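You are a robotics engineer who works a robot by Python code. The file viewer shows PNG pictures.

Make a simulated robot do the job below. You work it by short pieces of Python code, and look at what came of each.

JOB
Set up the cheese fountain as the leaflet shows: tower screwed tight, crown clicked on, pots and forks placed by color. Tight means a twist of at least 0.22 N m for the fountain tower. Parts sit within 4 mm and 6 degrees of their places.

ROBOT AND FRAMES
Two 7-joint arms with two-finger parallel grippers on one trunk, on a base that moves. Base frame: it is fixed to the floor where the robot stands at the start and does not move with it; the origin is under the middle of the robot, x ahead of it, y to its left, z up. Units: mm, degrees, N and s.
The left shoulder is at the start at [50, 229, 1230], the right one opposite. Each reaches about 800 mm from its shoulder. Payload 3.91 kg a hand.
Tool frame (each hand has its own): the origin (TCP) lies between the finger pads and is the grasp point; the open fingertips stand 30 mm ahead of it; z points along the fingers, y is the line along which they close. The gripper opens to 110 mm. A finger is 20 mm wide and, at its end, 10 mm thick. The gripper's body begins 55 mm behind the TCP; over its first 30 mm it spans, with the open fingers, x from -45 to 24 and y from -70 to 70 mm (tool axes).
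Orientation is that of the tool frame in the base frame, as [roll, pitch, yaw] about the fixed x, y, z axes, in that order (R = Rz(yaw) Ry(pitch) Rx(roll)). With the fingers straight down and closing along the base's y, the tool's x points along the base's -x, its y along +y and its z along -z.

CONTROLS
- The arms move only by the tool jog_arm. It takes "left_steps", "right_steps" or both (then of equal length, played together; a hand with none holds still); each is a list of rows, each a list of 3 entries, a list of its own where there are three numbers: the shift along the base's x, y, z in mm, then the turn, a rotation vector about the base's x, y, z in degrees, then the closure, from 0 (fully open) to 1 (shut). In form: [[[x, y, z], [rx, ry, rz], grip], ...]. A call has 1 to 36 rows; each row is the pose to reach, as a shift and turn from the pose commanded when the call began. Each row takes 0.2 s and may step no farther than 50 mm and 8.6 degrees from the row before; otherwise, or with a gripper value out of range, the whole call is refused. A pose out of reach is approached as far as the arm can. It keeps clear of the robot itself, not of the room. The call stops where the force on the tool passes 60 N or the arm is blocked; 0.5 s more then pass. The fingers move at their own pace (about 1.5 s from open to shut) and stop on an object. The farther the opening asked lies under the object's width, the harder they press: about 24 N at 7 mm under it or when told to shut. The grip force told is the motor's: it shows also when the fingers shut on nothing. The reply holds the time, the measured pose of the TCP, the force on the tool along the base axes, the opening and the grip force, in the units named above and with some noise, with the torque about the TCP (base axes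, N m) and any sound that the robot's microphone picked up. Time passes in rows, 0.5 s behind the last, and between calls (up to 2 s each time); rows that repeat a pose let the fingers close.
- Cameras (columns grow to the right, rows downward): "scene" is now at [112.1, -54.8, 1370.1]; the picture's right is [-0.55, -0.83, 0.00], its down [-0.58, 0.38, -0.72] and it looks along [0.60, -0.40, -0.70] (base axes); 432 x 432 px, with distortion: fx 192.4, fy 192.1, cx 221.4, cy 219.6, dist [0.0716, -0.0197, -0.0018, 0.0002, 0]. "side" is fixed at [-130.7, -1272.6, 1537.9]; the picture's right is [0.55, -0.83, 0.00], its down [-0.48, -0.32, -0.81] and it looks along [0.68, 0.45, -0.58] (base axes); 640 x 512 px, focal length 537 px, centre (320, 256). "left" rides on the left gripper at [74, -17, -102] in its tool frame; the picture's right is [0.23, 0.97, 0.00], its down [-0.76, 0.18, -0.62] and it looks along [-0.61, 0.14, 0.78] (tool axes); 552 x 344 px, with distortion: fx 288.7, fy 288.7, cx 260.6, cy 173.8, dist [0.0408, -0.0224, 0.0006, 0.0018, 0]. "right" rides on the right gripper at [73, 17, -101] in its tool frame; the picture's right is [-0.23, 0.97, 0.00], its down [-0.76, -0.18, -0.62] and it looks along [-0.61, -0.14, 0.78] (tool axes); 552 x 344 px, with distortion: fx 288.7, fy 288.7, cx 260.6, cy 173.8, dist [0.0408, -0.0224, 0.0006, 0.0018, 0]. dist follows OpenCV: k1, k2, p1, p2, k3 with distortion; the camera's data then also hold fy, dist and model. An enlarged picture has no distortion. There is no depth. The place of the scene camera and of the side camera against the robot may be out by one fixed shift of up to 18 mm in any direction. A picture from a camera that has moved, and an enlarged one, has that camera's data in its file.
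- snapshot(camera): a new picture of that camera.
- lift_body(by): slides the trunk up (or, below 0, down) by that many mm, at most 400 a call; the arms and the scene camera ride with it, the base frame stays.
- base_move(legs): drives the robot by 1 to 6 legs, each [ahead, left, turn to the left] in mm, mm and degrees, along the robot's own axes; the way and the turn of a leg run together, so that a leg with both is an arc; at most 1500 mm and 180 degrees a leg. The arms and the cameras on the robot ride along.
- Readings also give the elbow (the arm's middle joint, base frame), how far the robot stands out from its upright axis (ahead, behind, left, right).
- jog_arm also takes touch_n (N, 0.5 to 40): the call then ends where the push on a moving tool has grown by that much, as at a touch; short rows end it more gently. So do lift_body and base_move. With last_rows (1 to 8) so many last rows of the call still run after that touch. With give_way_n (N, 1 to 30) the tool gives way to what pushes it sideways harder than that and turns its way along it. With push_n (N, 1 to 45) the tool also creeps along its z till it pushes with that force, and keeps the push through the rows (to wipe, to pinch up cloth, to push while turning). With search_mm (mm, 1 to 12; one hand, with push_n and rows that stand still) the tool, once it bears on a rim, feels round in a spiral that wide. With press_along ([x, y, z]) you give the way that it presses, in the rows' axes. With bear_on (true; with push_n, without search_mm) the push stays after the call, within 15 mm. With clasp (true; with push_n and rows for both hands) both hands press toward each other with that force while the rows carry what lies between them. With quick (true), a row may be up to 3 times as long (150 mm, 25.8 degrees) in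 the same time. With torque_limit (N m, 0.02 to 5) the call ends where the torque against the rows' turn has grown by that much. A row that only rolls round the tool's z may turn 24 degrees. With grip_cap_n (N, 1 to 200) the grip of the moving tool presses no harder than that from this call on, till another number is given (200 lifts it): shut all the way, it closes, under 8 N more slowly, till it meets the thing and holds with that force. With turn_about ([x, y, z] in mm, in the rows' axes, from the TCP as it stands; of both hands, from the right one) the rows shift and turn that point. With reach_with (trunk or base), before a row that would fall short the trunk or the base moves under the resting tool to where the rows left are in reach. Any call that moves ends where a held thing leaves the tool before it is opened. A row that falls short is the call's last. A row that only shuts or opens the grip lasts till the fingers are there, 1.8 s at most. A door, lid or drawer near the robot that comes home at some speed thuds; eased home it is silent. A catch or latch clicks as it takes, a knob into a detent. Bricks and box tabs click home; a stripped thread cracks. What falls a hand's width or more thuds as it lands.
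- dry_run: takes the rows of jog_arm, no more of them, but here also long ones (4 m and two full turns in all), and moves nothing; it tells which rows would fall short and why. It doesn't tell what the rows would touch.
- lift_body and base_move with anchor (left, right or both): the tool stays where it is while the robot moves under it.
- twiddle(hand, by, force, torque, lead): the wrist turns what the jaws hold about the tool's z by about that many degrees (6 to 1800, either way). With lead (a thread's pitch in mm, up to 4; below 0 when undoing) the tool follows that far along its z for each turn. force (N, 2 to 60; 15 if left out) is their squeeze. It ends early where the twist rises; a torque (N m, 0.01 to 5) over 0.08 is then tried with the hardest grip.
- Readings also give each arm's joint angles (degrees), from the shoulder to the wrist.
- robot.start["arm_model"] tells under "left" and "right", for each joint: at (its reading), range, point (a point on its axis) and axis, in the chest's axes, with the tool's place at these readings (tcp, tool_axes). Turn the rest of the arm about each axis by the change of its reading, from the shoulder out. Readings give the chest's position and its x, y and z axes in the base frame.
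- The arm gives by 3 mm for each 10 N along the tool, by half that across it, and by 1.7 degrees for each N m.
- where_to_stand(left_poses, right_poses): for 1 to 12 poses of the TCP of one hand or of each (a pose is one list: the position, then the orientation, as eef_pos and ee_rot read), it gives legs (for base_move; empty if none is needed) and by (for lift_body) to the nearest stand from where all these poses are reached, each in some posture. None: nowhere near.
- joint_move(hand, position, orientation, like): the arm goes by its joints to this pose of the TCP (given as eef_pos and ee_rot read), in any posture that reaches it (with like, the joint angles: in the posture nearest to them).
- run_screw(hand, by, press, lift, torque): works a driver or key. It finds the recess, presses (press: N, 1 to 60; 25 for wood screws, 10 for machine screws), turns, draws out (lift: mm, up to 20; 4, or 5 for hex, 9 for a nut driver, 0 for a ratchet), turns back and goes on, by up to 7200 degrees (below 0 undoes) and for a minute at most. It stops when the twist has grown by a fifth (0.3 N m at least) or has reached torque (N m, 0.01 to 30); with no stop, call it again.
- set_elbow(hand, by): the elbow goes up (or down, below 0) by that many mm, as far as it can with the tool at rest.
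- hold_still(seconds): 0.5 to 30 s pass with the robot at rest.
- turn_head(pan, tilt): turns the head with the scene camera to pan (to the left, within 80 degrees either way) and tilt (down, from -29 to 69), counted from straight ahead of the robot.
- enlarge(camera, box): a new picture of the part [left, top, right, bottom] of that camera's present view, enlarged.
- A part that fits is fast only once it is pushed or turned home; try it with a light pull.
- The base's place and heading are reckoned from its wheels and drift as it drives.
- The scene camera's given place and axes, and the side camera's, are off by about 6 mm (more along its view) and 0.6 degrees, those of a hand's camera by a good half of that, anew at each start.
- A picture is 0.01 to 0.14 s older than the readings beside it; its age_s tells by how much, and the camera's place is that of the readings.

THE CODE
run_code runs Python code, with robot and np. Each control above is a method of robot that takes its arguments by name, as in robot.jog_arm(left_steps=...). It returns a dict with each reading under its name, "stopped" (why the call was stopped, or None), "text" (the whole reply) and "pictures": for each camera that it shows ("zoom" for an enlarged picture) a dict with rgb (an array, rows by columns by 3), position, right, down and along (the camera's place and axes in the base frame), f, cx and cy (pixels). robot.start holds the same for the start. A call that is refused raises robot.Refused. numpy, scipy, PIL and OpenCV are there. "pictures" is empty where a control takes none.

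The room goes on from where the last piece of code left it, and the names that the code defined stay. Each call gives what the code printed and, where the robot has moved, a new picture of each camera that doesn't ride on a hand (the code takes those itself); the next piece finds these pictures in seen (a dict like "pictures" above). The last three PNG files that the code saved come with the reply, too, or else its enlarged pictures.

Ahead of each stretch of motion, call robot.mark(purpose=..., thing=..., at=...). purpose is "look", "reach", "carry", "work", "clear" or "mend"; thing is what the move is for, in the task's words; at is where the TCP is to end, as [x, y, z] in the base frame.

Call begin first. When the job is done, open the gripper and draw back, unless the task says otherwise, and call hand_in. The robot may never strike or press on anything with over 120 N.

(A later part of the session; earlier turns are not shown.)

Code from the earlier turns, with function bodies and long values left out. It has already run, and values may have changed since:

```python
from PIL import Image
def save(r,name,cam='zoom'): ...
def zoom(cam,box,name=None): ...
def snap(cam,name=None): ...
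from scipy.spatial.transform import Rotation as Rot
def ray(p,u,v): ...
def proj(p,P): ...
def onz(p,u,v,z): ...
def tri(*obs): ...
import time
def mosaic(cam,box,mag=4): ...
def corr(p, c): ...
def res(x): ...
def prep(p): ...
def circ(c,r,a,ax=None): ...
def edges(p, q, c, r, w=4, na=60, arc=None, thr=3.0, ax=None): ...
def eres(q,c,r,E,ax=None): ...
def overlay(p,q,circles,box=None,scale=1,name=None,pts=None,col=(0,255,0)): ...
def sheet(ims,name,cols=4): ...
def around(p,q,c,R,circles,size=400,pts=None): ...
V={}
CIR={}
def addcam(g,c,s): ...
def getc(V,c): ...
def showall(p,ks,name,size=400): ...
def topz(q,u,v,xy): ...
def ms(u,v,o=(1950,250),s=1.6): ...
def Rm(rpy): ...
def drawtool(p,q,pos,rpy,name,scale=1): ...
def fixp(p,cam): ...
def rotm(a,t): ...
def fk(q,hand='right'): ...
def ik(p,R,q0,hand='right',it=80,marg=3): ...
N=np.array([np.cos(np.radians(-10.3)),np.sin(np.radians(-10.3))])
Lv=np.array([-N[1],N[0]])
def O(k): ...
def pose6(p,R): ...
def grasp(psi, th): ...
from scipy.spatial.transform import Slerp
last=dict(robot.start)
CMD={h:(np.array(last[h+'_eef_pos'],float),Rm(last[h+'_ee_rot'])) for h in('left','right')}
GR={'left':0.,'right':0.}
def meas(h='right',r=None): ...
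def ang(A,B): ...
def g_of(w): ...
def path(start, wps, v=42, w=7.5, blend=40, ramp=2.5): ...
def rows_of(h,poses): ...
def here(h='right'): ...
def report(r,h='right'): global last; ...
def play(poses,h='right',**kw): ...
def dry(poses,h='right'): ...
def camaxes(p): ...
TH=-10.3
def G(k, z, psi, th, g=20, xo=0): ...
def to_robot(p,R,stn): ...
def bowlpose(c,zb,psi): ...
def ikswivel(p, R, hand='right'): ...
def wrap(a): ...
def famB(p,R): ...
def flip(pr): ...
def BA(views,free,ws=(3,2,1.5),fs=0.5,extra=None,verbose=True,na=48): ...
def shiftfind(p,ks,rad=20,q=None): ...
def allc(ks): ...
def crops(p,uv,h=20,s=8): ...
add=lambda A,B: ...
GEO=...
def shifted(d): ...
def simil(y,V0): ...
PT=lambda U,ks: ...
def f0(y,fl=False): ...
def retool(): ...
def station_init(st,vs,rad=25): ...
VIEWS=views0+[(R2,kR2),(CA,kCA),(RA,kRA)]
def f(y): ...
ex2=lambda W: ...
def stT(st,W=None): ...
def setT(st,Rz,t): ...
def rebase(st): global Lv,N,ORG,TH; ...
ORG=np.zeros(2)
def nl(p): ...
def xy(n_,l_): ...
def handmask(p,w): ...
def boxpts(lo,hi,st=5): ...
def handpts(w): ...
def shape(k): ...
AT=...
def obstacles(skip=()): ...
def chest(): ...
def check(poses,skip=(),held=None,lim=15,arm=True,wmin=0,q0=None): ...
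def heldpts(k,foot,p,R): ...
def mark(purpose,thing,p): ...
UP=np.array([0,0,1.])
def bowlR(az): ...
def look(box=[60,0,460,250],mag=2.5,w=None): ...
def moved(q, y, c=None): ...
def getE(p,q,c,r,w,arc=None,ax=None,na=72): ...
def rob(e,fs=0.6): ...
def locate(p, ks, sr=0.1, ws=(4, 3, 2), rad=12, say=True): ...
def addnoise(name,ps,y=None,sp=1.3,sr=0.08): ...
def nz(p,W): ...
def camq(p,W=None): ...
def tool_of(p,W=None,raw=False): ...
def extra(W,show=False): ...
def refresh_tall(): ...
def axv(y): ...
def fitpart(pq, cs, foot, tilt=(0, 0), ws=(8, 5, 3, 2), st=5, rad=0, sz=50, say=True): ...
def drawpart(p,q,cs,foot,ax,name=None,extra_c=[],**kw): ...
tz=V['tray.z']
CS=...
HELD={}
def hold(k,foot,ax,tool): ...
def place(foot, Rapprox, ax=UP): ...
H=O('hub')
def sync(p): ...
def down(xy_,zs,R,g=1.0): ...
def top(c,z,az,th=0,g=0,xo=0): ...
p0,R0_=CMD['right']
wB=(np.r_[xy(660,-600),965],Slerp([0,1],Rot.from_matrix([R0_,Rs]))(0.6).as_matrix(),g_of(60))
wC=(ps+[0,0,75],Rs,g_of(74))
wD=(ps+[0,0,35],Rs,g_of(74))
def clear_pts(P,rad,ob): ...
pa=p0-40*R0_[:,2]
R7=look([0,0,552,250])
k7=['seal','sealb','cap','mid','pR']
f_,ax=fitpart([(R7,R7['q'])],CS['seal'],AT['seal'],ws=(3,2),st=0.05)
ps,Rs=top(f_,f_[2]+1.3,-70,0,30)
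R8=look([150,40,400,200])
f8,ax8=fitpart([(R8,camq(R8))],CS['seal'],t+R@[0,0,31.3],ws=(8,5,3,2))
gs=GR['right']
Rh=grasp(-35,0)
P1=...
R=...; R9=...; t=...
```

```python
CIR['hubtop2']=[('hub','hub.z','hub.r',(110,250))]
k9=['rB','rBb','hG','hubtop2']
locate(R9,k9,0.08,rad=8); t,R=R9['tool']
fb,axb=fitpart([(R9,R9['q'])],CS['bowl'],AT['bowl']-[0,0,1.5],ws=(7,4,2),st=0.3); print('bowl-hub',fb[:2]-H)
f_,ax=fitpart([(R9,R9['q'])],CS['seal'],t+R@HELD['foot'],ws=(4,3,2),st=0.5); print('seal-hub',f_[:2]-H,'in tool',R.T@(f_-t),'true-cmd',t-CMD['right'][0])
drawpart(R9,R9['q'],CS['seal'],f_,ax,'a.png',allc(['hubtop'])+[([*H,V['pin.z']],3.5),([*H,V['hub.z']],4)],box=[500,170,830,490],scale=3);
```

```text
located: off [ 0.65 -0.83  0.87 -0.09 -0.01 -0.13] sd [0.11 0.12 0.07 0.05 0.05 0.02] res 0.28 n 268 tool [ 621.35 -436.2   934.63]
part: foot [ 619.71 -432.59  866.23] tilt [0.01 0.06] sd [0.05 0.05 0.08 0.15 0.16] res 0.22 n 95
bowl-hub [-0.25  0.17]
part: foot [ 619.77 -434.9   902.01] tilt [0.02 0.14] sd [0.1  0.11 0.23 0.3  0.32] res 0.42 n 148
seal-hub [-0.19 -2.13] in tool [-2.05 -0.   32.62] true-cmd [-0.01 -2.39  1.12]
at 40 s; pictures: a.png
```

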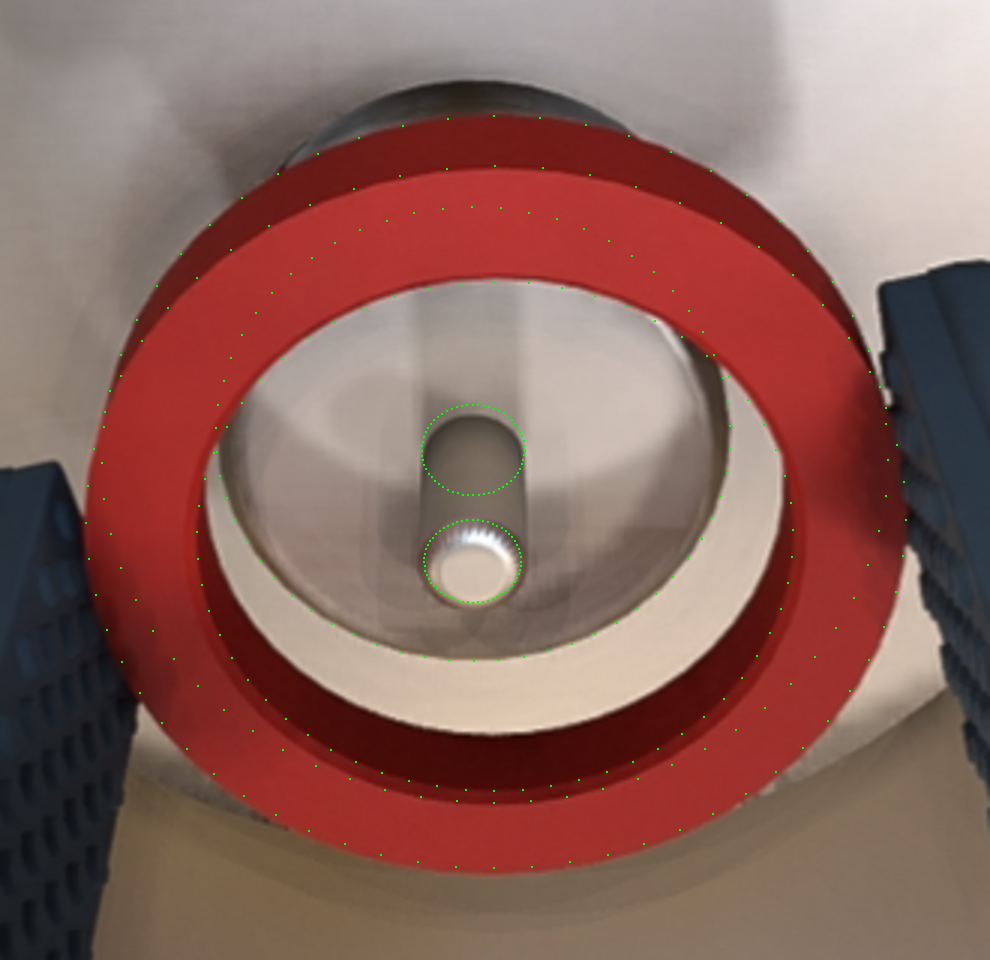

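```python
AT['bowl']=fb.copy(); V.update({'b2.x':fb[0],'b2.y':fb[1],'b2.z':fb[2]+V['bowl.z']-tz,'b2.zb':fb[2]+V['bowl.zb']-tz})
CIR['b2']=[('b2','b2.z','bowl.ro',None),('b2','b2.z','bowl.ri',None)]; CIR['b2f']=[('b2','b2.zb','bowl.rf',None)]
addnoise('n9',[R9],np.r_[R9['tool'][0]-tool_of(R9)[0],0,0,0]); VIEWS.append((R9,k9+['b2','b2f'])); GEO+=['b2.x','b2.y','b2.z','b2.zb']
sync(R9); hold('seal',f_,UP,R9['tool']); R=CMD['right'][1]; zf=V['b2.zb']
_play=play
def play(poses,h='right',**kw):
    for i in range(0,len(poses),36):
        part=poses[i:i+36]; r=robot.jog_arm(**{h+'_steps':rows_of(h,part)},**kw); report(r,h)
        p,R=meas(h); GR[h]=part[-1][2]
        if r['stopped'] or any(k in kw for k in('push_n','give_way_n')) or np.linalg.norm(p-part[-1][0])>6 or ang(R,part[-1][1])>2:
            print('  off by',p-part[-1][0],round(ang(R,part[-1][1]),2)); CMD[h]=(p,R); break
        CMD[h]=part[-1][:2]
    return r
_rep=report
def report(r,h='right'):
    r2={k:v for k,v in r.items() if not k.startswith(('stopped in','right joints allow'))}; _rep(r2,h)
r=play(down(H,[900.5,898.5,896.5,894.5,892.5,890,886,881,877,874,zf+2,zf+0.6,zf-0.4],R,gs),touch_n=4)
R10=look([0,0,552,250]); locate(R10,['rB','rBb','hG','b2','b2f'],0.08,rad=8); t,R=R10['tool']
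f_,ax=fitpart([(R10,R10['q'])],CS['seal'],t+R@HELD['foot'],ws=(4,3,2),st=0.5); print('seal-hub',f_[:2]-H,f_[2]-zf)
drawpart(R10,R10['q'],CS['seal'],f_,ax,'a.png',allc(['hubtop','b2f']));
```

```text
t 42.4 stop: stopped in row 7 (right hand): the force on the tool changed by as much as was asked; the commanded pose now lies on the row's line, as far along as the tool got | eef_pos=[620.6, -431.5, 924.4] ee_rot=[-179.7, 0.0, -35.0] wrist_force=[0.1, 0.6, 0.7] ft_torque=[0.01, 0.04, -0.03] width=57.0 grip_force=22.3 joint angles=[60.8, 24.7, -56.0, 63.2, 57.1, -94.6, -71.6] elbow=[517.3, -713.8, 1099.6] chest z 1230.4 
  off by [-0.93  2.57 22.23] 0.14
tool [ 619.85 -431.95  922.5 ] minus cmd [-0.75 -0.45 -1.9 ] [ 0.01 -0.02 -0.1 ]
located: off [ 0.74 -0.4   1.72 -0.06  0.01 -0.03] sd [0.06 0.06 0.05 0.04 0.05 0.02] res 0.23 n 325 tool [ 620.59 -432.35  924.23]
part: foot [ 618.91 -430.89  891.2 ] tilt [-0.48 -0.87] sd [0.12 0.12 0.26 0.29 0.29] res 0.5 n 138
seal-hub [-1.04  1.88] 21.254862696614055
at 42 s; pictures: scene, side, a.png
```

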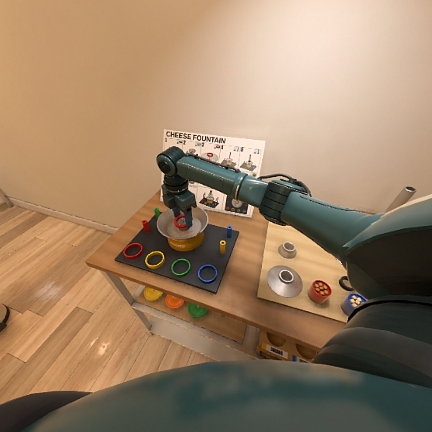

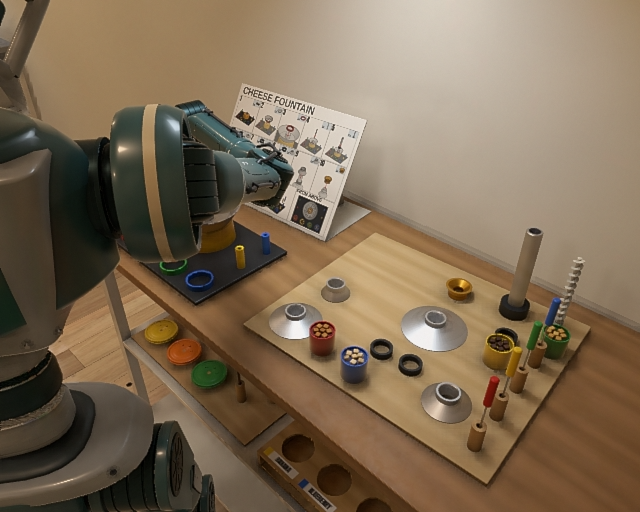

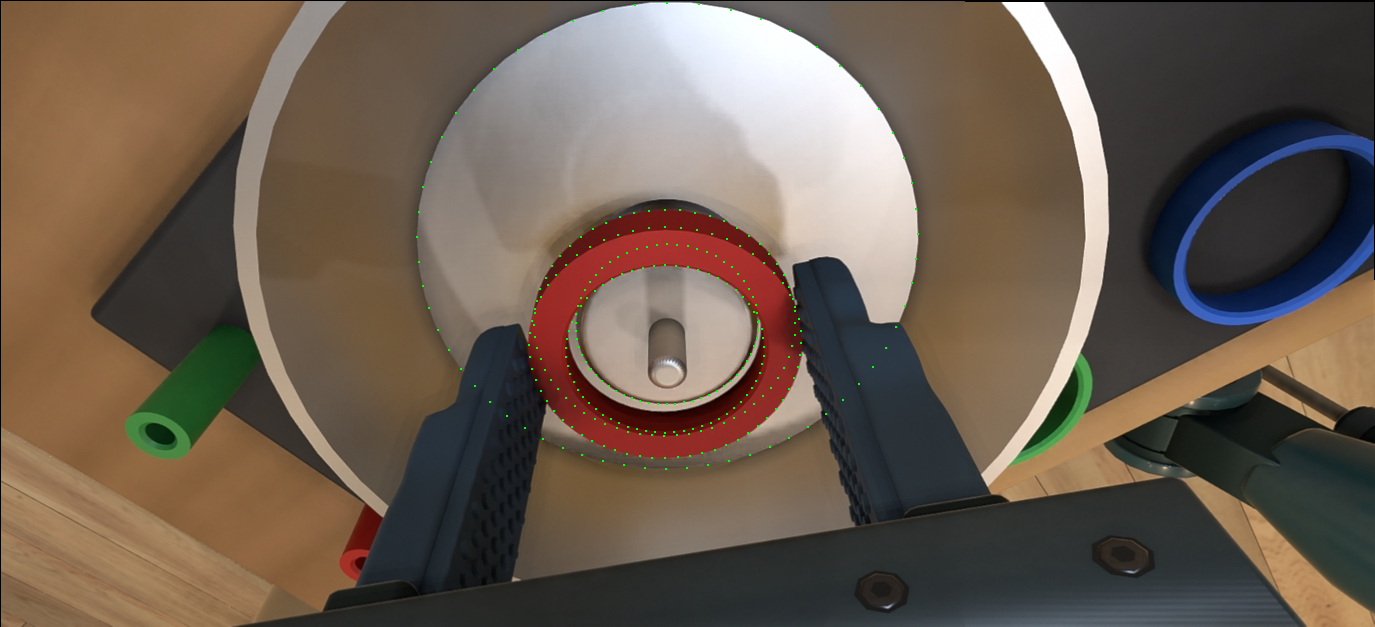

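```python
sync(R10); hold('seal',f_,UP,R10['tool']); R=CMD['right'][1]; gs=GR['right']
mark('carry','seal',place([*H,zf],R)[0])
r=play(down(H,[891.6,891,889.5,887.5,884.5,881,877,874,zf+2,zf+0.6,zf-0.4],R,gs),touch_n=5)
R10=look([0,0,552,250]); locate(R10,['rB','rBb','hG','b2','b2f'],0.08,rad=8); t,R=R10['tool']
f_,ax=fitpart([(R10,R10['q'])],CS['seal'],t+R@HELD['foot'],ws=(4,3,2),st=0.5); print('seal-hub',f_[:2]-H,f_[2]-zf)
drawpart(R10,R10['q'],CS['seal'],f_,ax,'a.png',allc(['hubtop','b2f']));
```

```text
t 44.8 stop: None | eef_pos=[621.7, -433.2, 904.9] ee_rot=[-179.7, 0.0, -35.0] wrist_force=[0.6, 0.2, 0.7] ft_torque=[0.03, -0.02, -0.03] width=57.0 grip_force=22.6 joint angles=[59.4, 24.3, -56.4, 61.5, 56.4, -92.2, -72.6] elbow=[513.9, -717.4, 1093.2] chest z 1230.4 
tool [ 623.34 -434.14  903.86] minus cmd [1.71 0.08 1.28] [-0.07  0.08 -0.13]
located: off [-1.08 -0.4   0.67  0.03 -0.09  0.12] sd [0.05 0.05 0.05 0.04 0.04 0.02] res 0.24 n 296 tool [ 622.27 -434.54  904.53]
part: foot [ 620.71 -433.21  872.02] tilt [-0.3  -0.73] sd [0.12 0.13 0.27 0.29 0.32] res 0.33 n 101
seal-hub [ 0.76 -0.45] 2.069369499109939
at 45 s; pictures: scene, side, a.png
```

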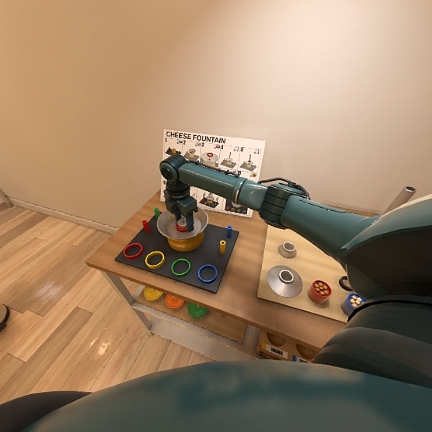

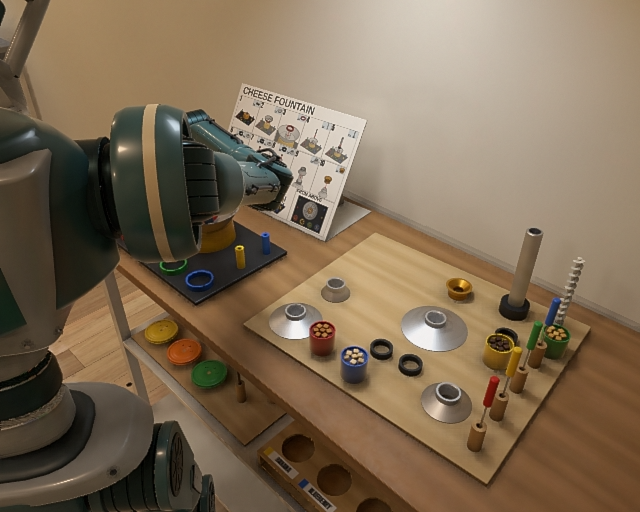

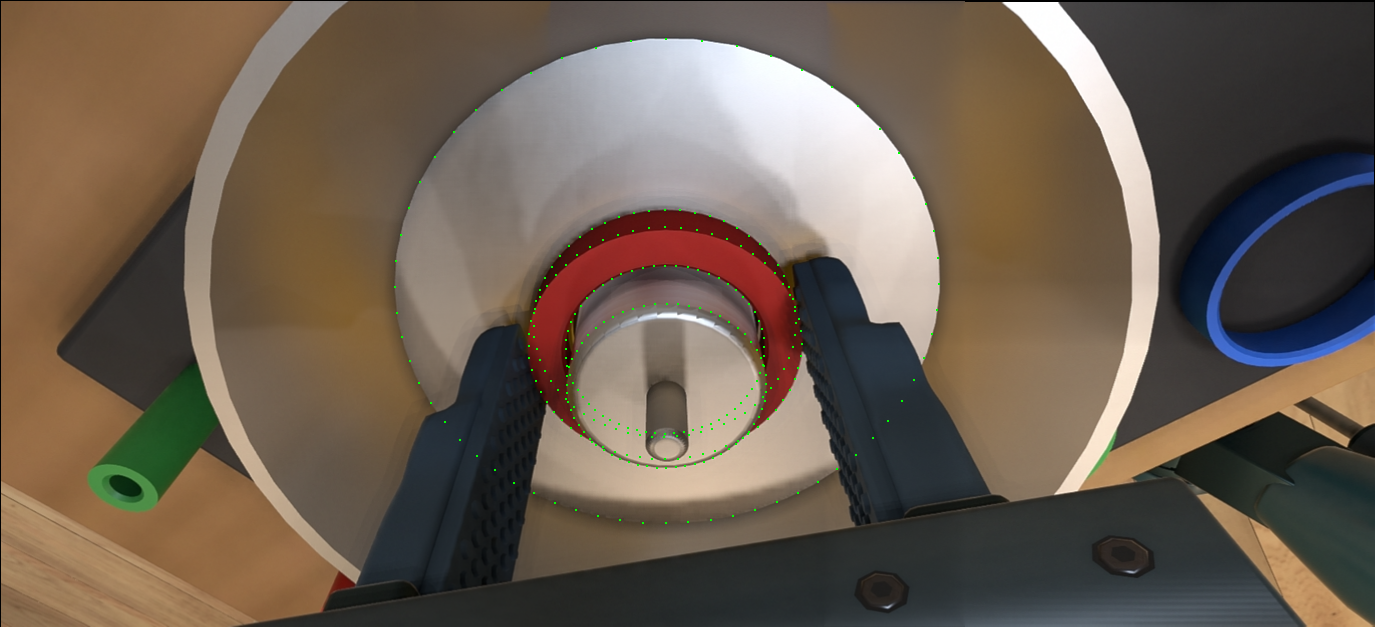

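```python
p0,R0_=CMD['right']; p1=p0-[0,0,2.2]
r=play([(p0-[0,0,1.2],R0_,gs),(p1,R0_,gs)],touch_n=5)
p1=CMD['right'][0]; AT['seal']=np.r_[H,zf]
mark('clear','seal',p1+[0,0,55]); r=play([(p1,R0_,g_of(68))]+path((p1,R0_,g_of(68)),[(p1+[0,0,55],R0_,g_of(68))],v=28,ramp=1.5))
def GT(c,z,psi,th,g=0,xo=0): return top(O(c) if isinstance(c,str) else c,z,psi+TH,th,g,xo)
pa,Ra=GT('auger',956,0,45,10)
def mixR(A,B,t): return Slerp([0,1],Rot.from_matrix([A,B]))(t).as_matrix()
P1=path(here(),[(np.r_[xy(740,-650),1050],mixR(CMD['right'][1],Ra,0.45),g_of(55)),(pa-120*Ra[:,2]+[0,0,10],Ra,g_of(42)),(pa-45*Ra[:,2],Ra,g_of(42))],v=40,w=6,blend=[150,50],ramp=3)
check(P1+[(pa,Ra,g_of(42))],lim=30); dry(P1+[(pa,Ra,g_of(42))]);
```

```text
t 45.5 stop: None | eef_pos=[622.1, -432.9, 902.0] ee_rot=[-179.6, 0.2, -35.1] wrist_force=[1.3, -0.6, 2.5] ft_torque=[0.01, 0.06, -0.04] width=57.0 grip_force=22.7 joint angles=[59.3, 24.1, -56.4, 61.1, 56.3, -91.9, -72.8] elbow=[513.6, -712.6, 1092.2] chest z 1230.4 
t 47.2 stop: None | eef_pos=[621.6, -433.1, 955.0] ee_rot=[-179.6, 0.2, -35.2] wrist_force=[0.1, -1.0, -0.1] ft_torque=[-0.01, 0.0, 0.03] width=67.9 grip_force=0.0 joint angles=[62.9, 25.6, -54.5, 65.6, 58.1, -98.5, -70.9] elbow=[522.2, -714.9, 1112.0] chest z 1230.4 
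clear: fing-auger 11.0@0.97, rail-tower 21.6@0.99, fing-bowl 25.2@0.0, fing-hub 25.8@0.02, bump-fB 26.3@0.99
joints end [  89.  114. -120.   63.   97.  -17. -171.] min [  42.   27. -120.   63.   58. -105. -171.] max [101. 135. -46. 128. 103. -16. -68.] err 18.0
26 rows: right hand would fall short: row 23, 24, 25, 26 (row 23: joint 7 at its end (1 is at the shoulder); short by 22.0 mm and 1.0 degrees; another posture of the arm reaches the last pose; with reach_with the robot looks for a place from which the rows are in reach)
at 47 s; pictures: scene, side
```

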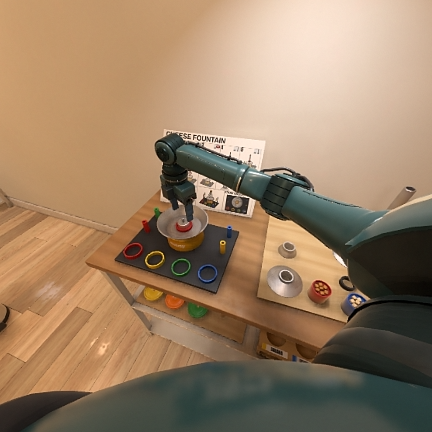

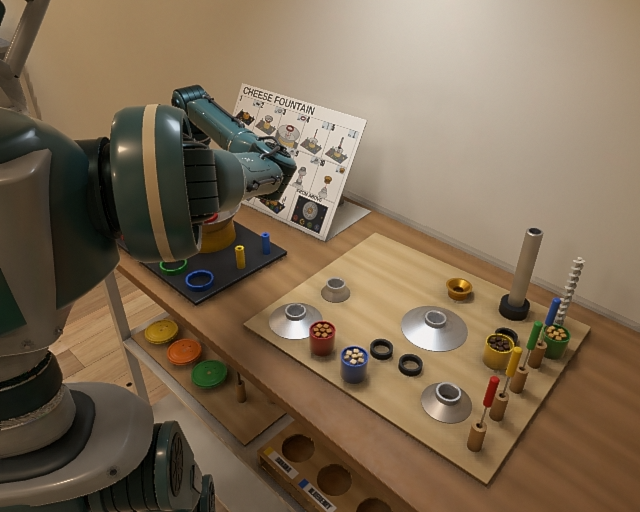

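```python
def feas(p,R,m=5):
    c,Rz=chest(); rs=[r for r in famB(Rz.T@(p-c),Rz.T@R) if r[3]>m]
    if not rs: return 'none'
    r=min(rs,key=lambda r:abs(r[0]-50)); return f'd {np.linalg.norm(Rz.T@(p-190*R[:,2]-c)-[50,-229,0]):.0f} sw {[x[0] for x in rs][0]}..{rs[-1][0]} at {r[0]}: {r[1].round(0)} ez {r[2][2]+c[2]:.0f}'
for psi in(0,-10,-20,-45,-60):
    for th in(35,45):
        p,R=GT('auger',956,psi,th,10); print(psi,th,feas(p,R)); check([(p-60*R[:,2],R,g_of(40)),(p,R,g_of(40)),(p+[0,0,80],R,g_of(20))],skip=['auger'],arm=False,lim=30)
```

```text
0 35 d 571 sw -20..65 at 50: [-31.  60.  68.  49.  58. -61. 163.] ez 1106
clear: rail-tower 19.5@0.43
0 45 d 555 sw -20..60 at 50: [-33.  53.  70.  57.  60. -52. 163.] ez 1082
clear: rail-tower 21.6@0.43, bump-fB 26.3@0.43
-10 35 d 562 sw -20..15 at 15: [ -4.  53.  76.  54.  24. -71. 165.] ez 1060
clear: rail-tower 11.0@0.38
-10 45 d 543 sw -20..85 at 20: [-10.  47.  77.  62.  30. -62. 167.] ez 1035
clear: rail-tower 11.4@0.38, bump-fB 23.7@0.38
-20 35 d 557 sw -20..85 at 50: [ -28.   58.   64.   56.   42.  -63. -167.] ez 1095
clear: rail-tower 1.7@0.43, bump-tower 23.9@0.43, fing-tower 25.2@0.29
-20 45 d 536 sw -20..85 at 50: [ -30.   51.   65.   65.   36.  -54. -162.] ez 1071
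clear: rail-tower 1.1@0.43, bump-fB 20.3@0.43, fing-tower 25.2@0.07, bump-tower 28.4@0.43
-45 35 d 561 sw -15..95 at 50: [ -19.   61.   54.   54.   25.  -71. -136.] ez 1098
clear: bump-tower -5.4@0.38, rail-tower -5.2@0.38, fing-tower 11.5@0.08
-45 45 d 542 sw -15..95 at 50: [ -21.   55.   54.   63.   15.  -66. -129.] ez 1075
clear: rail-tower -12.3@0.43, bump-tower -6.7@0.43, fing-tower 3.2@0.36, flange-tower 25.4@0.43
-60 35 d 576 sw -20..105 at 50: [  -9.   65.   44.   47.   19.  -75. -121.] ez 1109
clear: bump-tower -11.7@0.38, rail-tower 2.8@0.38, fing-tower 15.4@0.31, flange-tower 25.7@0.38
-60 45 d 560 sw -20..105 at 50: [ -11.   60.   44.   55.    8.  -73. -115.] ez 1086
clear: bump-tower -13.2@0.43, rail-tower -6.9@0.36, fing-tower 2.5@0.0, flange-tower 14.4@0.43
at 47 s; pictures: none, as the robot has not moved
```

```python
def ori(psi,th,roll=0): return grasp(psi+TH,th)@rotm([0,0,1],roll)
def GT(c,z,psi,th,g=0,xo=0,roll=0):
    c=O(c) if isinstance(c,str) else c; R=ori(psi,th,roll); return np.array([c[0],c[1],z])-R@[xo,0,g],R
def T3(n_,l_,z): return np.r_[xy(n_,l_),z]
pa,Ra=GT('auger',956,-3,35,10,roll=180); print(feas(pa,Ra))
wps=[(T3(735,-480,975),ori(40,22,95),g_of(60)),(T3(790,-750,1010),ori(12,36,135),g_of(50)),(T3(870,-1010,1060),ori(-3,36,175),g_of(42)),(pa-75*Ra[:,2],Ra,g_of(42)),(pa-42*Ra[:,2],Ra,g_of(42))]
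P1=path(here(),wps,v=40,w=6.5,blend=[100,150,60,25],ramp=3)
qe=check(P1+[(pa,Ra,g_of(42))],lim=30); dry(P1+[(pa,Ra,g_of(42))]);
```

```text
d 568 sw -20..85 at 50: [-31.  59.  68.  51.  56. -61. -12.] ez 1103
clear: fing-auger 11.0@0.99, rail-tower 17.0@0.99, fing-bowl 23.6@0.0, fing-hub 27.1@0.02
joints end [-33. 106. -67.  51.  56.  31. 112.] min [-33.  27. -85.  51.  45. -98. -70.] max [ 62. 136. -34. 128.  78.  32. 112.] err 0.2
31 rows: every row is in reach
at 47 s; pictures: scene, side
```

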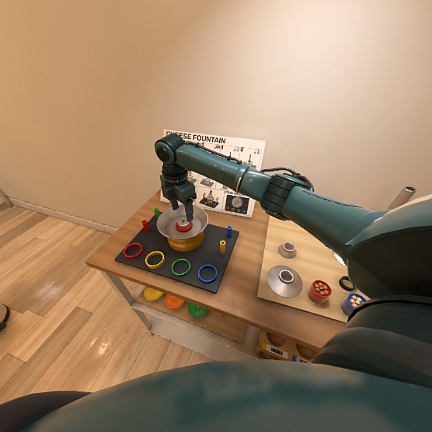

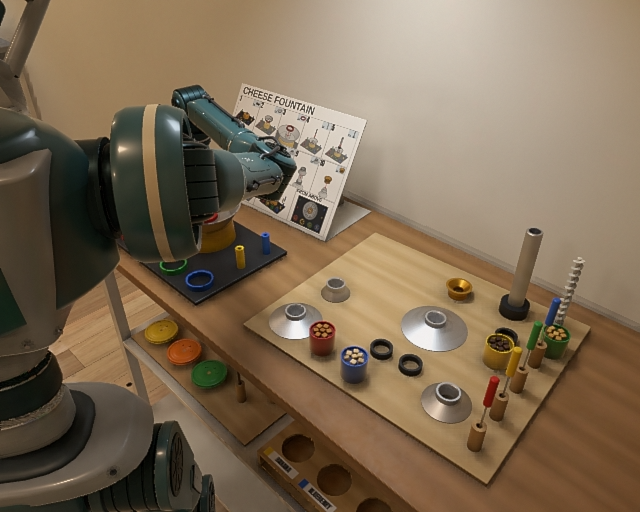

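```python
def simq(poses,q0=None,show=False):
    c,Rz=chest(); q=np.array(q0 if q0 is not None else last['right_joint angles']); out=[]; prev=None
    for p,R,g in poses:
        for t in((0.33,0.67,1) if prev else (1,)):
            pp,RR=(p,R) if t==1 else (prev[0]+(p-prev[0])*t,mixR(prev[1],R,t)); q,e=ik(Rz.T@(pp-c),Rz.T@RR,q,it=15,marg=1)
        prev=(p,R); out.append(q)
        if show: print(nl(p).round(0),round(p[2]),q.round(0),round(fk(q)[2][3][2]+c[2]),round(e,1))
    return np.array(out)
def qfor(p,R,sw):
    c,Rz=chest(); return min(famB(Rz.T@(p-c),Rz.T@R),key=lambda r:abs(r[0]-sw))[1]
def jposes(qa,qb,g,n=24):
    c,Rz=chest(); out=[]
    for s_ in np.linspace(0,1,n):
        t,R,_,_=fk(np.array(qa)+(np.array(qb)-qa)*s_); out.append((Rz@t+c,Rz@R,g))
    return out
for nm,wps in dict(wide=[(T3(780,-470,965),ori(40,10,90),g_of(60)),(T3(900,-720,965),ori(8,15,130),g_of(50)),(T3(860,-930,1030),ori(-10,30,165),g_of(42)),(pa-75*Ra[:,2],Ra,g_of(42)),(pa-42*Ra[:,2],Ra,g_of(42))],
    lean=[(T3(780,-450,950),ori(40,30,90),g_of(60)),(T3(930,-720,930),ori(5,45,130),g_of(50)),(T3(870,-900,1020),ori(-10,42,165),g_of(42)),(pa-75*Ra[:,2],Ra,g_of(42)),(pa-42*Ra[:,2],Ra,g_of(42))]).items():
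    P1=path(here(),wps,v=40,w=6.5,blend=[100,150,60,25],ramp=3); qs=simq(P1); print(nm,qs[-1].round(0),qs.min(0).round(0),qs.max(0).round(0))
pp=pa-60*Ra[:,2]+[0,0,12]
for sw in(30,45):
    qb=qfor(pp,Ra,sw); J=jposes(last['right_joint angles'],qb,GR['right']); print(qb.round(0))
    for p,R,g in J[::3]+J[-1:]: print(nl(p).round(0),round(p[2]),end=' | ')
    check(J,arm=False,lim=40)
```

```text
wide [  62.  114. -102.   63.  124.  -29.   -7.] [  17.   27. -102.   63.   58.  -99.  -70.] [ 62. 127. -32. 101. 124. -21.  36.]
lean [ -9. 113. -82.  63.  47.  26. 111.] [ -9.  27. -85.  63.  30. -98. -70.] [ 62. 127. -34. 108.  58.  26. 111.]
[-24.  53.  82.  67.  41. -80. -13.]
[ 692. -321.] 956 | [ 729. -358.] 927 | [ 778. -419.] 897 | [ 830. -506.] 872 | [ 876. -617.] 860 | [ 910. -742.] 869 | [ 929. -871.] 905 | [ 932. -991.] 969 | [  927. -1060.] 1025 | clear: fing-tower -14.3@0.82, fing-leaflet -10.9@0.37, rail-tower -10.4@0.79, fing-bowl -2.9@0.12, bump-tower -2.2@0.8, fing-auger -0.4@0.93, fing-hB 2.0@0.23, fing-table 9.9@0.41, rail-leaflet 10.7@0.34, fing-crown 17.4@0.67, fing-base 20.9@0.13, bump-leaflet 22.7@0.37, fing-hub 23.4@0.05, fing-seal 29.1@0.07, flange-tower 32.0@0.79
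[-38.  54.  81.  67.  52. -74.  -7.]
[ 692. -321.] 956 | [ 720. -363.] 911 | [ 761. -429.] 869 | [ 807. -522.] 835 | [ 849. -637.] 820 | [ 883. -766.] 833 | [ 907. -892.] 879 | [  921. -1002.] 958 | [  927. -1060.] 1025 | clear: fing-table -31.0@0.42, fing-hB -8.5@0.24, fing-crown -5.9@0.68, fing-bowl -2.9@0.08, fing-tower -2.9@0.81, bump-tower -1.6@0.8, fing-base 0.9@0.12, fing-leaflet 1.6@0.36, rail-tower 6.8@0.77, fing-auger 7.6@0.93, fing-hub 11.2@0.05, fing-seal 12.9@0.07, rail-leaflet 16.2@0.33, bump-leaflet 27.7@0.36, flange-tower 31.3@0.8, rail-fB 33.5@0.87, rail-crown 34.5@0.61, fing-cap 35.2@0.51, rail-auger 36.5@0.86, fing-hY 38.0@0.18, rail-bowl 39.5@0.17
at 47 s; pictures: none, as the robot has not moved
```

```python
rng=np.random.default_rng(0); res=[]; t0=time.time()
def mk(x): return [(T3(x[0],-470,x[1]),ori(x[2],x[3],x[4]),g_of(60)),(T3(x[5],-740,x[6]),ori(x[7],x[8],x[9]),g_of(50)),(T3(x[10],-980,x[11]),ori(x[12],x[13],x[14]),g_of(42)),(pa-75*Ra[:,2],Ra,g_of(42)),(pa-42*Ra[:,2],Ra,g_of(42))]
lo=np.array([600,945,10,0,50, 620,900,-20,0,70, 760,1000,-30,15,140.]); hi=np.array([780,1000,90,45,130, 900,1010,60,55,190, 860,1050,20,50,190.])
def cost(x):
    P=path(here(),mk(x),v=45,w=8,blend=[100,150,60,25],ramp=1); c,Rz=chest(); q=np.array(last['right_joint angles']); qs=[]; em=0
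    for p,R,g in P: q,e=ik(Rz.T@(p-c),Rz.T@R,q,it=6,marg=1); qs.append(q); em=max(em,e)
    qs=np.array(qs); return max(qs[:,1].max(),65)+2*max(0,-100-qs[:,5].min())+em*3+len(P)*0.7+max(0,qs[:,3].max()-135)*2,qs
best=[]
for i in range(150):
    x=lo+(hi-lo)*rng.random(15); best.append((cost(x)[0],x))
best.sort(key=lambda b:b[0]); cb,xb=best[0]
for i in range(250):
    x=np.clip(xb+(hi-lo)*0.15*rng.standard_normal(15)*(rng.random(15)<0.5),lo,hi); c_=cost(x)[0]
    if c_<cb: cb,xb=c_,x
print(time.time()-t0,[round(b[0]) for b in best[:8]],cb,xb.round(0))
P1=path(here(),mk(xb),v=40,w=6.5,blend=[100,150,60,25],ramp=3); simq(P1,show=True);
```

```text
22.603745222091675 [145, 145, 146, 147, 147, 148, 148, 148] 138.18959757189901 [ 720.  993.   48.   16.  101.  884.  959.   59.   11.  183.  860. 1000.   -8.   15.  154.]
[ 694. -328.] 957 [ 62.  27. -54.  68.  58. -99. -70.] 1108 0.1
[ 697. -343.] 961 [ 60.  31. -53.  74.  58. -99. -66.] 1104 0.1
[ 701. -367.] 967 [ 57.  36. -51.  82.  58. -98. -60.] 1099 0.2
[ 707. -397.] 975 [ 53.  42. -48.  91.  58. -97. -53.] 1097 0.0
[ 713. -426.] 981 [ 49.  48. -45.  98.  59. -96. -47.] 1099 0.0
[ 721. -454.] 986 [ 45.  54. -42. 103.  60. -94. -42.] 1105 0.0
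[ 731. -481.] 988 [ 41.  59. -39. 106.  61. -91. -37.] 1113 0.0
[ 743. -507.] 988 [ 37.  64. -36. 108.  63. -88. -33.] 1125 0.0
[ 757. -531.] 986 [ 33.  69. -33. 108.  66. -85. -29.] 1138 0.0
[ 772. -555.] 983 [ 29.  73. -31. 107.  69. -81. -26.] 1154 0.0
[ 786. -579.] 979 [ 26.  78. -30. 105.  73. -77. -23.] 1172 0.0
[ 801. -603.] 976 [ 22.  83. -29. 103.  77. -72. -21.] 1192 0.0
[ 816. -627.] 973 [ 19.  87. -30. 101.  82. -68. -19.] 1213 0.0
[ 830. -651.] 970 [ 17.  91. -31.  98.  87. -63. -18.] 1232 0.0
[ 845. -675.] 967 [ 15.  94. -34.  94.  93. -60. -18.] 1246 0.0
[ 856. -701.] 966 [ 15.  97. -37.  91.  98. -56. -18.] 1262 0.0
[ 865. -730.] 966 [ 14. 101. -41.  89. 104. -53. -17.] 1278 0.0
[ 871. -760.] 967 [ 15. 104. -46.  88. 109. -49. -17.] 1295 0.0
[ 874. -793.] 970 [ 16. 108. -52.  87. 114. -46. -17.] 1310 0.0
[ 874. -828.] 974 [ 17. 111. -58.  87. 119. -43. -16.] 1326 0.0
[ 872. -866.] 980 [ 19. 115. -64.  87. 123. -40. -16.] 1340 0.2
[ 868. -904.] 987 [ 21. 118. -70.  86. 126. -38. -15.] 1351 0.2
[ 865. -941.] 993 [ 23. 120. -75.  85. 129. -36. -15.] 1359 0.1
[ 866. -972.] 1000 [ 25. 121. -80.  83. 132. -35. -15.] 1360 0.1
[ 873. -996.] 1006 [ 28. 121. -83.  81. 134. -33. -15.] 1358 0.1
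[  885. -1014.] 1011 [ 32. 121. -87.  78. 137. -30. -15.] 1352 0.1
[  897. -1031.] 1017 [ 35. 120. -90.  75. 139. -27. -15.] 1344 0.1
[  910. -1048.] 1022 [ 39. 120. -92.  72. 142. -25. -15.] 1335 0.1
[  922. -1059.] 1019 [ 42. 118. -95.  68. 144. -24. -16.] 1322 0.1
[  933. -1060.] 1004 [ 45. 114. -97.  64. 144. -24. -17.] 1306 0.2
[  937. -1060.] 999 [ 45. 113. -98.  63. 145. -24. -18.] 1300 0.0
at 47 s; pictures: none, as the robot has not moved
```

```python
def mk2(n1,z1,ps1,th1,n2,z2,ps2,th2): return [(T3(n1,-460,z1),ori(ps1,th1,ps1+45),g_of(60)),(T3(n2,-700,z2),ori(ps2,th2,ps2+100),g_of(50)),(T3(830,-980,1020),ori(-10,30,165),g_of(42)),(pa-75*Ra[:,2],Ra,g_of(42)),(pa-42*Ra[:,2],Ra,g_of(42))]
for sw in(None,45,35):
  q0=None if sw is None else qfor(*CMD['right'],sw)
  if sw: print('start',sw,q0.round(0),fk(q0)[2][3][2]+1230)
  for prm in((620,945,50,25,660,900,20,25),(620,945,50,35,700,900,30,40),(600,945,0,20,660,900,0,20),(640,945,80,30,680,900,60,30)):
    P1=path(here(),mk2(*prm),v=40,w=6.5,blend=[100,150,60,25],ramp=3); qs=simq(P1,q0); print(prm,len(P1),qs[-1].round(0),'J2max',qs[:,1].max().round(),'J6min',qs[:,5].min().round(),'J4max',qs[:,3].max().round())
```

```text
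(620, 945, 50, 25, 660, 900, 20, 25) 32 [ -6. 113. -83.  63.  43.  26. 113.] J2max 133.0 J6min -98.0 J4max 139.0
(620, 945, 50, 35, 700, 900, 30, 40) 33 [ 15. 112. -89.  63.  13.  22. 132.] J2max 132.0 J6min -98.0 J4max 137.0
(600, 945, 0, 20, 660, 900, 0, 20) 31 [-20. 114. -80.  63.  60.  30. 105.] J2max 133.0 J6min -108.0 J4max 137.0
(640, 945, 80, 30, 680, 900, 60, 30) 32 [ -6. 113. -83.  63.  44.  26. 113.] J2max 133.0 J6min -98.0 J4max 131.0
start 45 [  57.   21.  -41.   66.   46. -104.  -76.] 1083.0302735222392
(620, 945, 50, 25, 660, 900, 20, 25) 32 [-38.  55.  76.  63.  55. -68.  -7.] J2max 57.0 J6min -104.0 J4max 139.0
(620, 945, 50, 35, 700, 900, 30, 40) 33 [-50.  57.  74.  63.  64. -62.  -3.] J2max 58.0 J6min -104.0 J4max 137.0
(600, 945, 0, 20, 660, 900, 0, 20) 31 [-44.  56.  75.  63.  60. -65.  -5.] J2max 77.0 J6min -114.0 J4max 137.0
(640, 945, 80, 30, 680, 900, 60, 30) 32 [-35.  55.  77.  63.  52. -70.  -9.] J2max 55.0 J6min -104.0 J4max 131.0
start 35 [  54.   17.  -31.   66.   37. -108.  -80.] 1066.5958874199723
(620, 945, 50, 25, 660, 900, 20, 25) 32 [-19.  53.  80.  63.  39. -76. -16.] J2max 53.0 J6min -109.0 J4max 139.0
(620, 945, 50, 35, 700, 900, 30, 40) 33 [-28.  54.  78.  63.  47. -72. -11.] J2max 54.0 J6min -108.0 J4max 137.0
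(600, 945, 0, 20, 660, 900, 0, 20) 31 [-44.  56.  75.  63.  60. -65.  -5.] J2max 77.0 J6min -114.0 J4max 137.0
(640, 945, 80, 30, 680, 900, 60, 30) 32 [-18.  53.  80.  63.  38. -77. -16.] J2max 53.0 J6min -108.0 J4max 131.0
at 47 s; pictures: none, as the robot has not moved
```

```python
mark('reach','auger',pa)
r=robot.set_elbow(hand='right',by=-45); report(r)
wps=[(T3(640,-460,950),ori(60,25,105),g_of(60)),(T3(690,-700,925),ori(35,28,135),g_of(50)),(T3(820,-985,1025),ori(-5,32,170),g_of(42)),(pa-75*Ra[:,2],Ra,g_of(42)),(pa-42*Ra[:,2],Ra,g_of(42))]
P1=path(here(),wps,v=42,w=7,blend=[100,150,60,25],ramp=3)
qe=check(P1+[(pa,Ra,g_of(42))],lim=30); dry(P1+[(pa,Ra,g_of(42))]);
```

```text
t 48.2 stop: None | eef_pos=[621.2, -432.6, 954.8] ee_rot=[-179.7, 0.3, -35.2] wrist_force=[0.3, 0.6, 0.8] ft_torque=[0.0, -0.01, 0.01] width=67.9 grip_force=0.0 joint angles=[54.2, 17.1, -32.7, 65.4, 38.0, -107.3, -79.2] elbow=[490.5, -691.3, 1069.8] chest z 1230.2 
clear: fing-auger 11.0@0.99, fing-bowl 16.0@0.06, rail-tower 17.0@0.99, fing-hub 18.6@0.03
joints end [-15.  56.  74.  51.  39. -68. -19.] min [ -33.   18.  -32.   51.   32. -108.  -78.] max [ 53.  56.  84. 136.  43. -68. -10.] err 0.2
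31 rows: every row is in reach
at 48 s; pictures: scene, side
```

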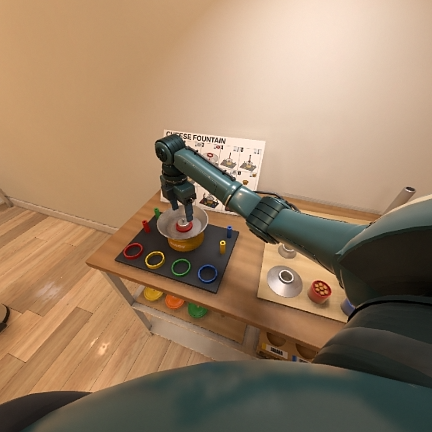

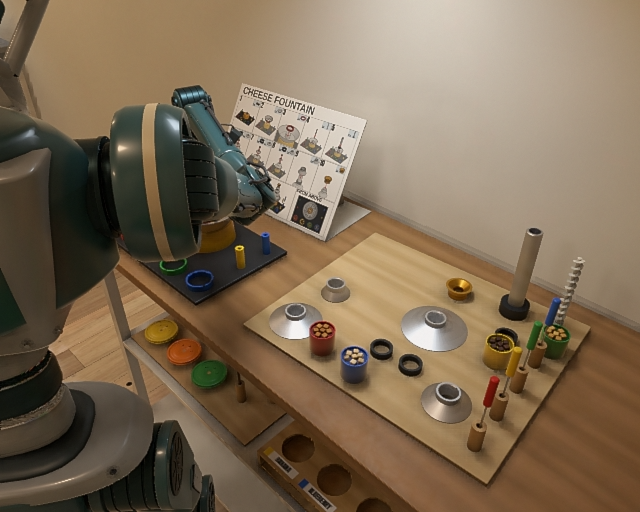

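```python
wps[-2:]=[(pa-85*Ra[:,2],Ra,g_of(42)),(pa-50*Ra[:,2],Ra,g_of(42))]
P1=path(here(),wps,v=42,w=7,blend=[100,150,60,25],ramp=3)
r=play(P1); print('read-cmd',meas()[0]-CMD['right'][0]); s1=fixp(zoom('right',[170,20,354,135]),'right')
r=robot.hold_still(seconds=1.0); report(r); print('read-cmd',meas()[0]-CMD['right'][0]); s2=fixp(zoom('right',[170,20,354,135]),'right')
R11=look([0,0,552,250]); 
AU=[([*O('auger'),z],r_) for z,r_ in((978.5,4),(970,10.3),(930,10.3),(890,10.3),(850,10.3),(829,9.5))]
overlay(R11,camq(R11),AU+allc(['towertop']),name='a.png')
S1=mosaic('side',[470,170,610,370],4.5); S1['st']='S0'; t,R=meas(); drawtool(S1,camq(S1),t,pose6(t,R)[3:],'b.png')
sheet([Image.fromarray(s1['rgb']),Image.fromarray(s2['rgb'])],'c.png',2)
```

```text
t 54.7 stop: None | eef_pos=[742.4, -1199.1, 1006.5] ee_rot=[-179.8, 35.1, 168.3] wrist_force=[0.2, -0.4, 0.2] ft_torque=[0.02, -0.03, 0.02] width=42.4 grip_force=0.0 joint angles=[-18.5, 51.6, 81.7, 66.0, 37.0, -79.3, -16.1] elbow=[389.0, -1031.6, 1059.8] chest z 1230.0 
read-cmd [-0.81  0.54  1.35]
t 55.7 stop: None | eef_pos=[742.3, -1199.1, 1006.2] ee_rot=[-179.8, 35.1, 168.3] wrist_force=[0.3, -0.2, 0.1] ft_torque=[-0.05, -0.03, 0.01] width=42.4 grip_force=0.0 joint angles=[-18.5, 51.5, 81.7, 66.0, 37.0, -79.3, -16.2] elbow=[389.0, -1031.6, 1059.8] chest z 1230.0 
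read-cmd [-0.91  0.54  1.05]
tool [  742.39 -1198.17  1004.61] minus cmd [-0.83  1.47 -0.54] [-0.16  0.05  0.4 ]
at 56 s; pictures: scene, side, a.png, b.png, c.png
```

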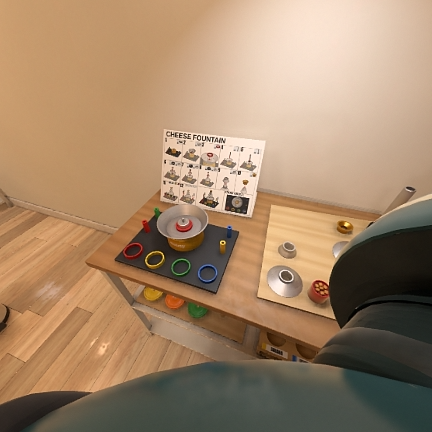

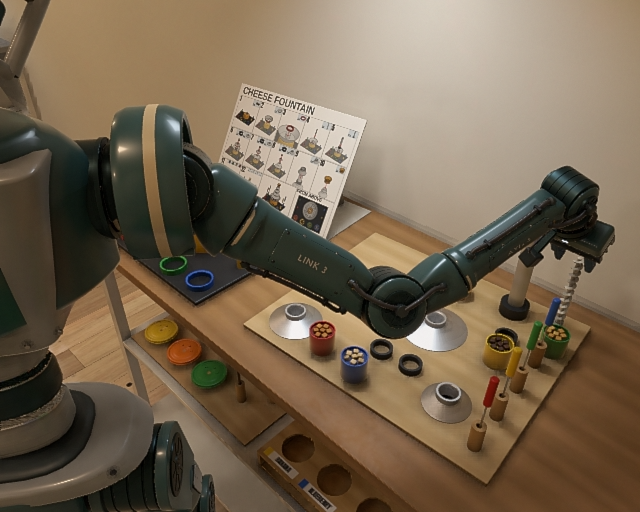

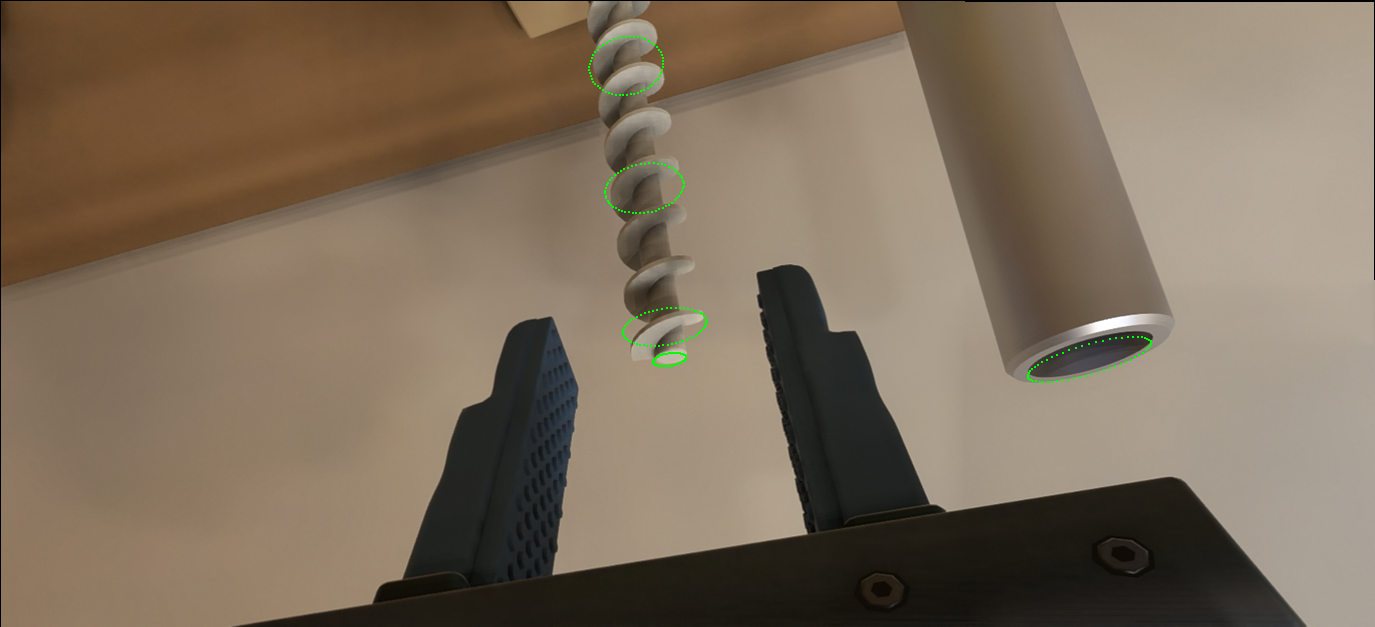

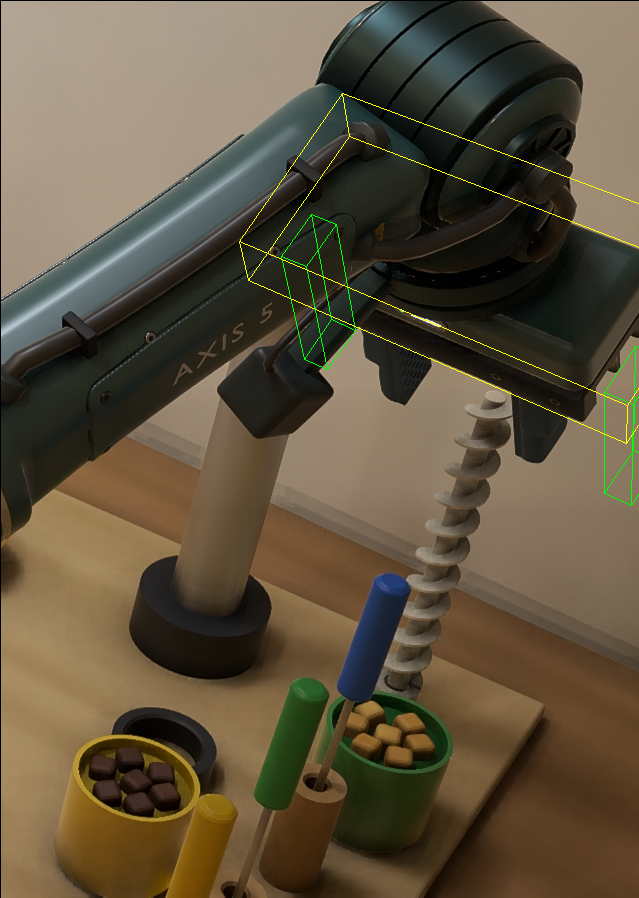

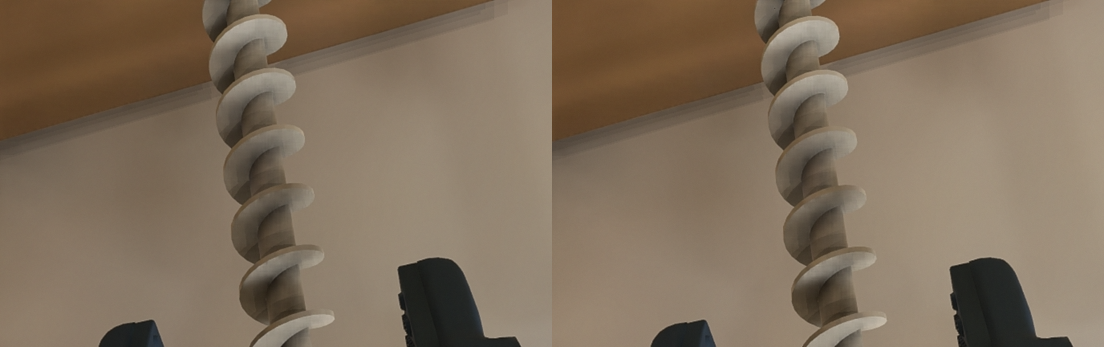

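```python
CMD['right']=(CMD['right'][0]+[-0.6,0.8,0.3],CMD['right'][1])
r=play(path(here(),[(pa,Ra,g_of(34))],v=16,ramp=2)+[(pa,Ra,g_of(8))])
R12=look([150,0,400,230]); t,R=meas()
S2=mosaic('side',[520,230,610,350],6); S2['st']='S0'
AU=[([*O('auger'),z],r_) for z,r_ in((978.5,4),(970,9.5),(930,9.5),(890,9.5),(850,9.5),(829,9.5))]
sheet([overlay(R12,camq(R12),AU,scale=1.3),overlay(S2,camq(S2),AU)],'a.png',2)
```

```text
t 57.6 stop: None | eef_pos=[771.9, -1205.3, 965.5] ee_rot=[-179.9, 34.9, 168.3] wrist_force=[1.0, 0.8, 0.3] ft_torque=[0.01, 0.05, 0.01] width=17.9 grip_force=24.3 joint angles=[-13.6, 55.4, 75.3, 51.8, 37.5, -69.6, -19.7] elbow=[412.6, -1022.6, 1071.6] chest z 1230.0 
tool [  773.03 -1205.87   965.35] minus cmd [ 1.76 -0.3   1.16] [-0.03  0.09  0.35]
at 58 s; pictures: scene, side, a.png
```

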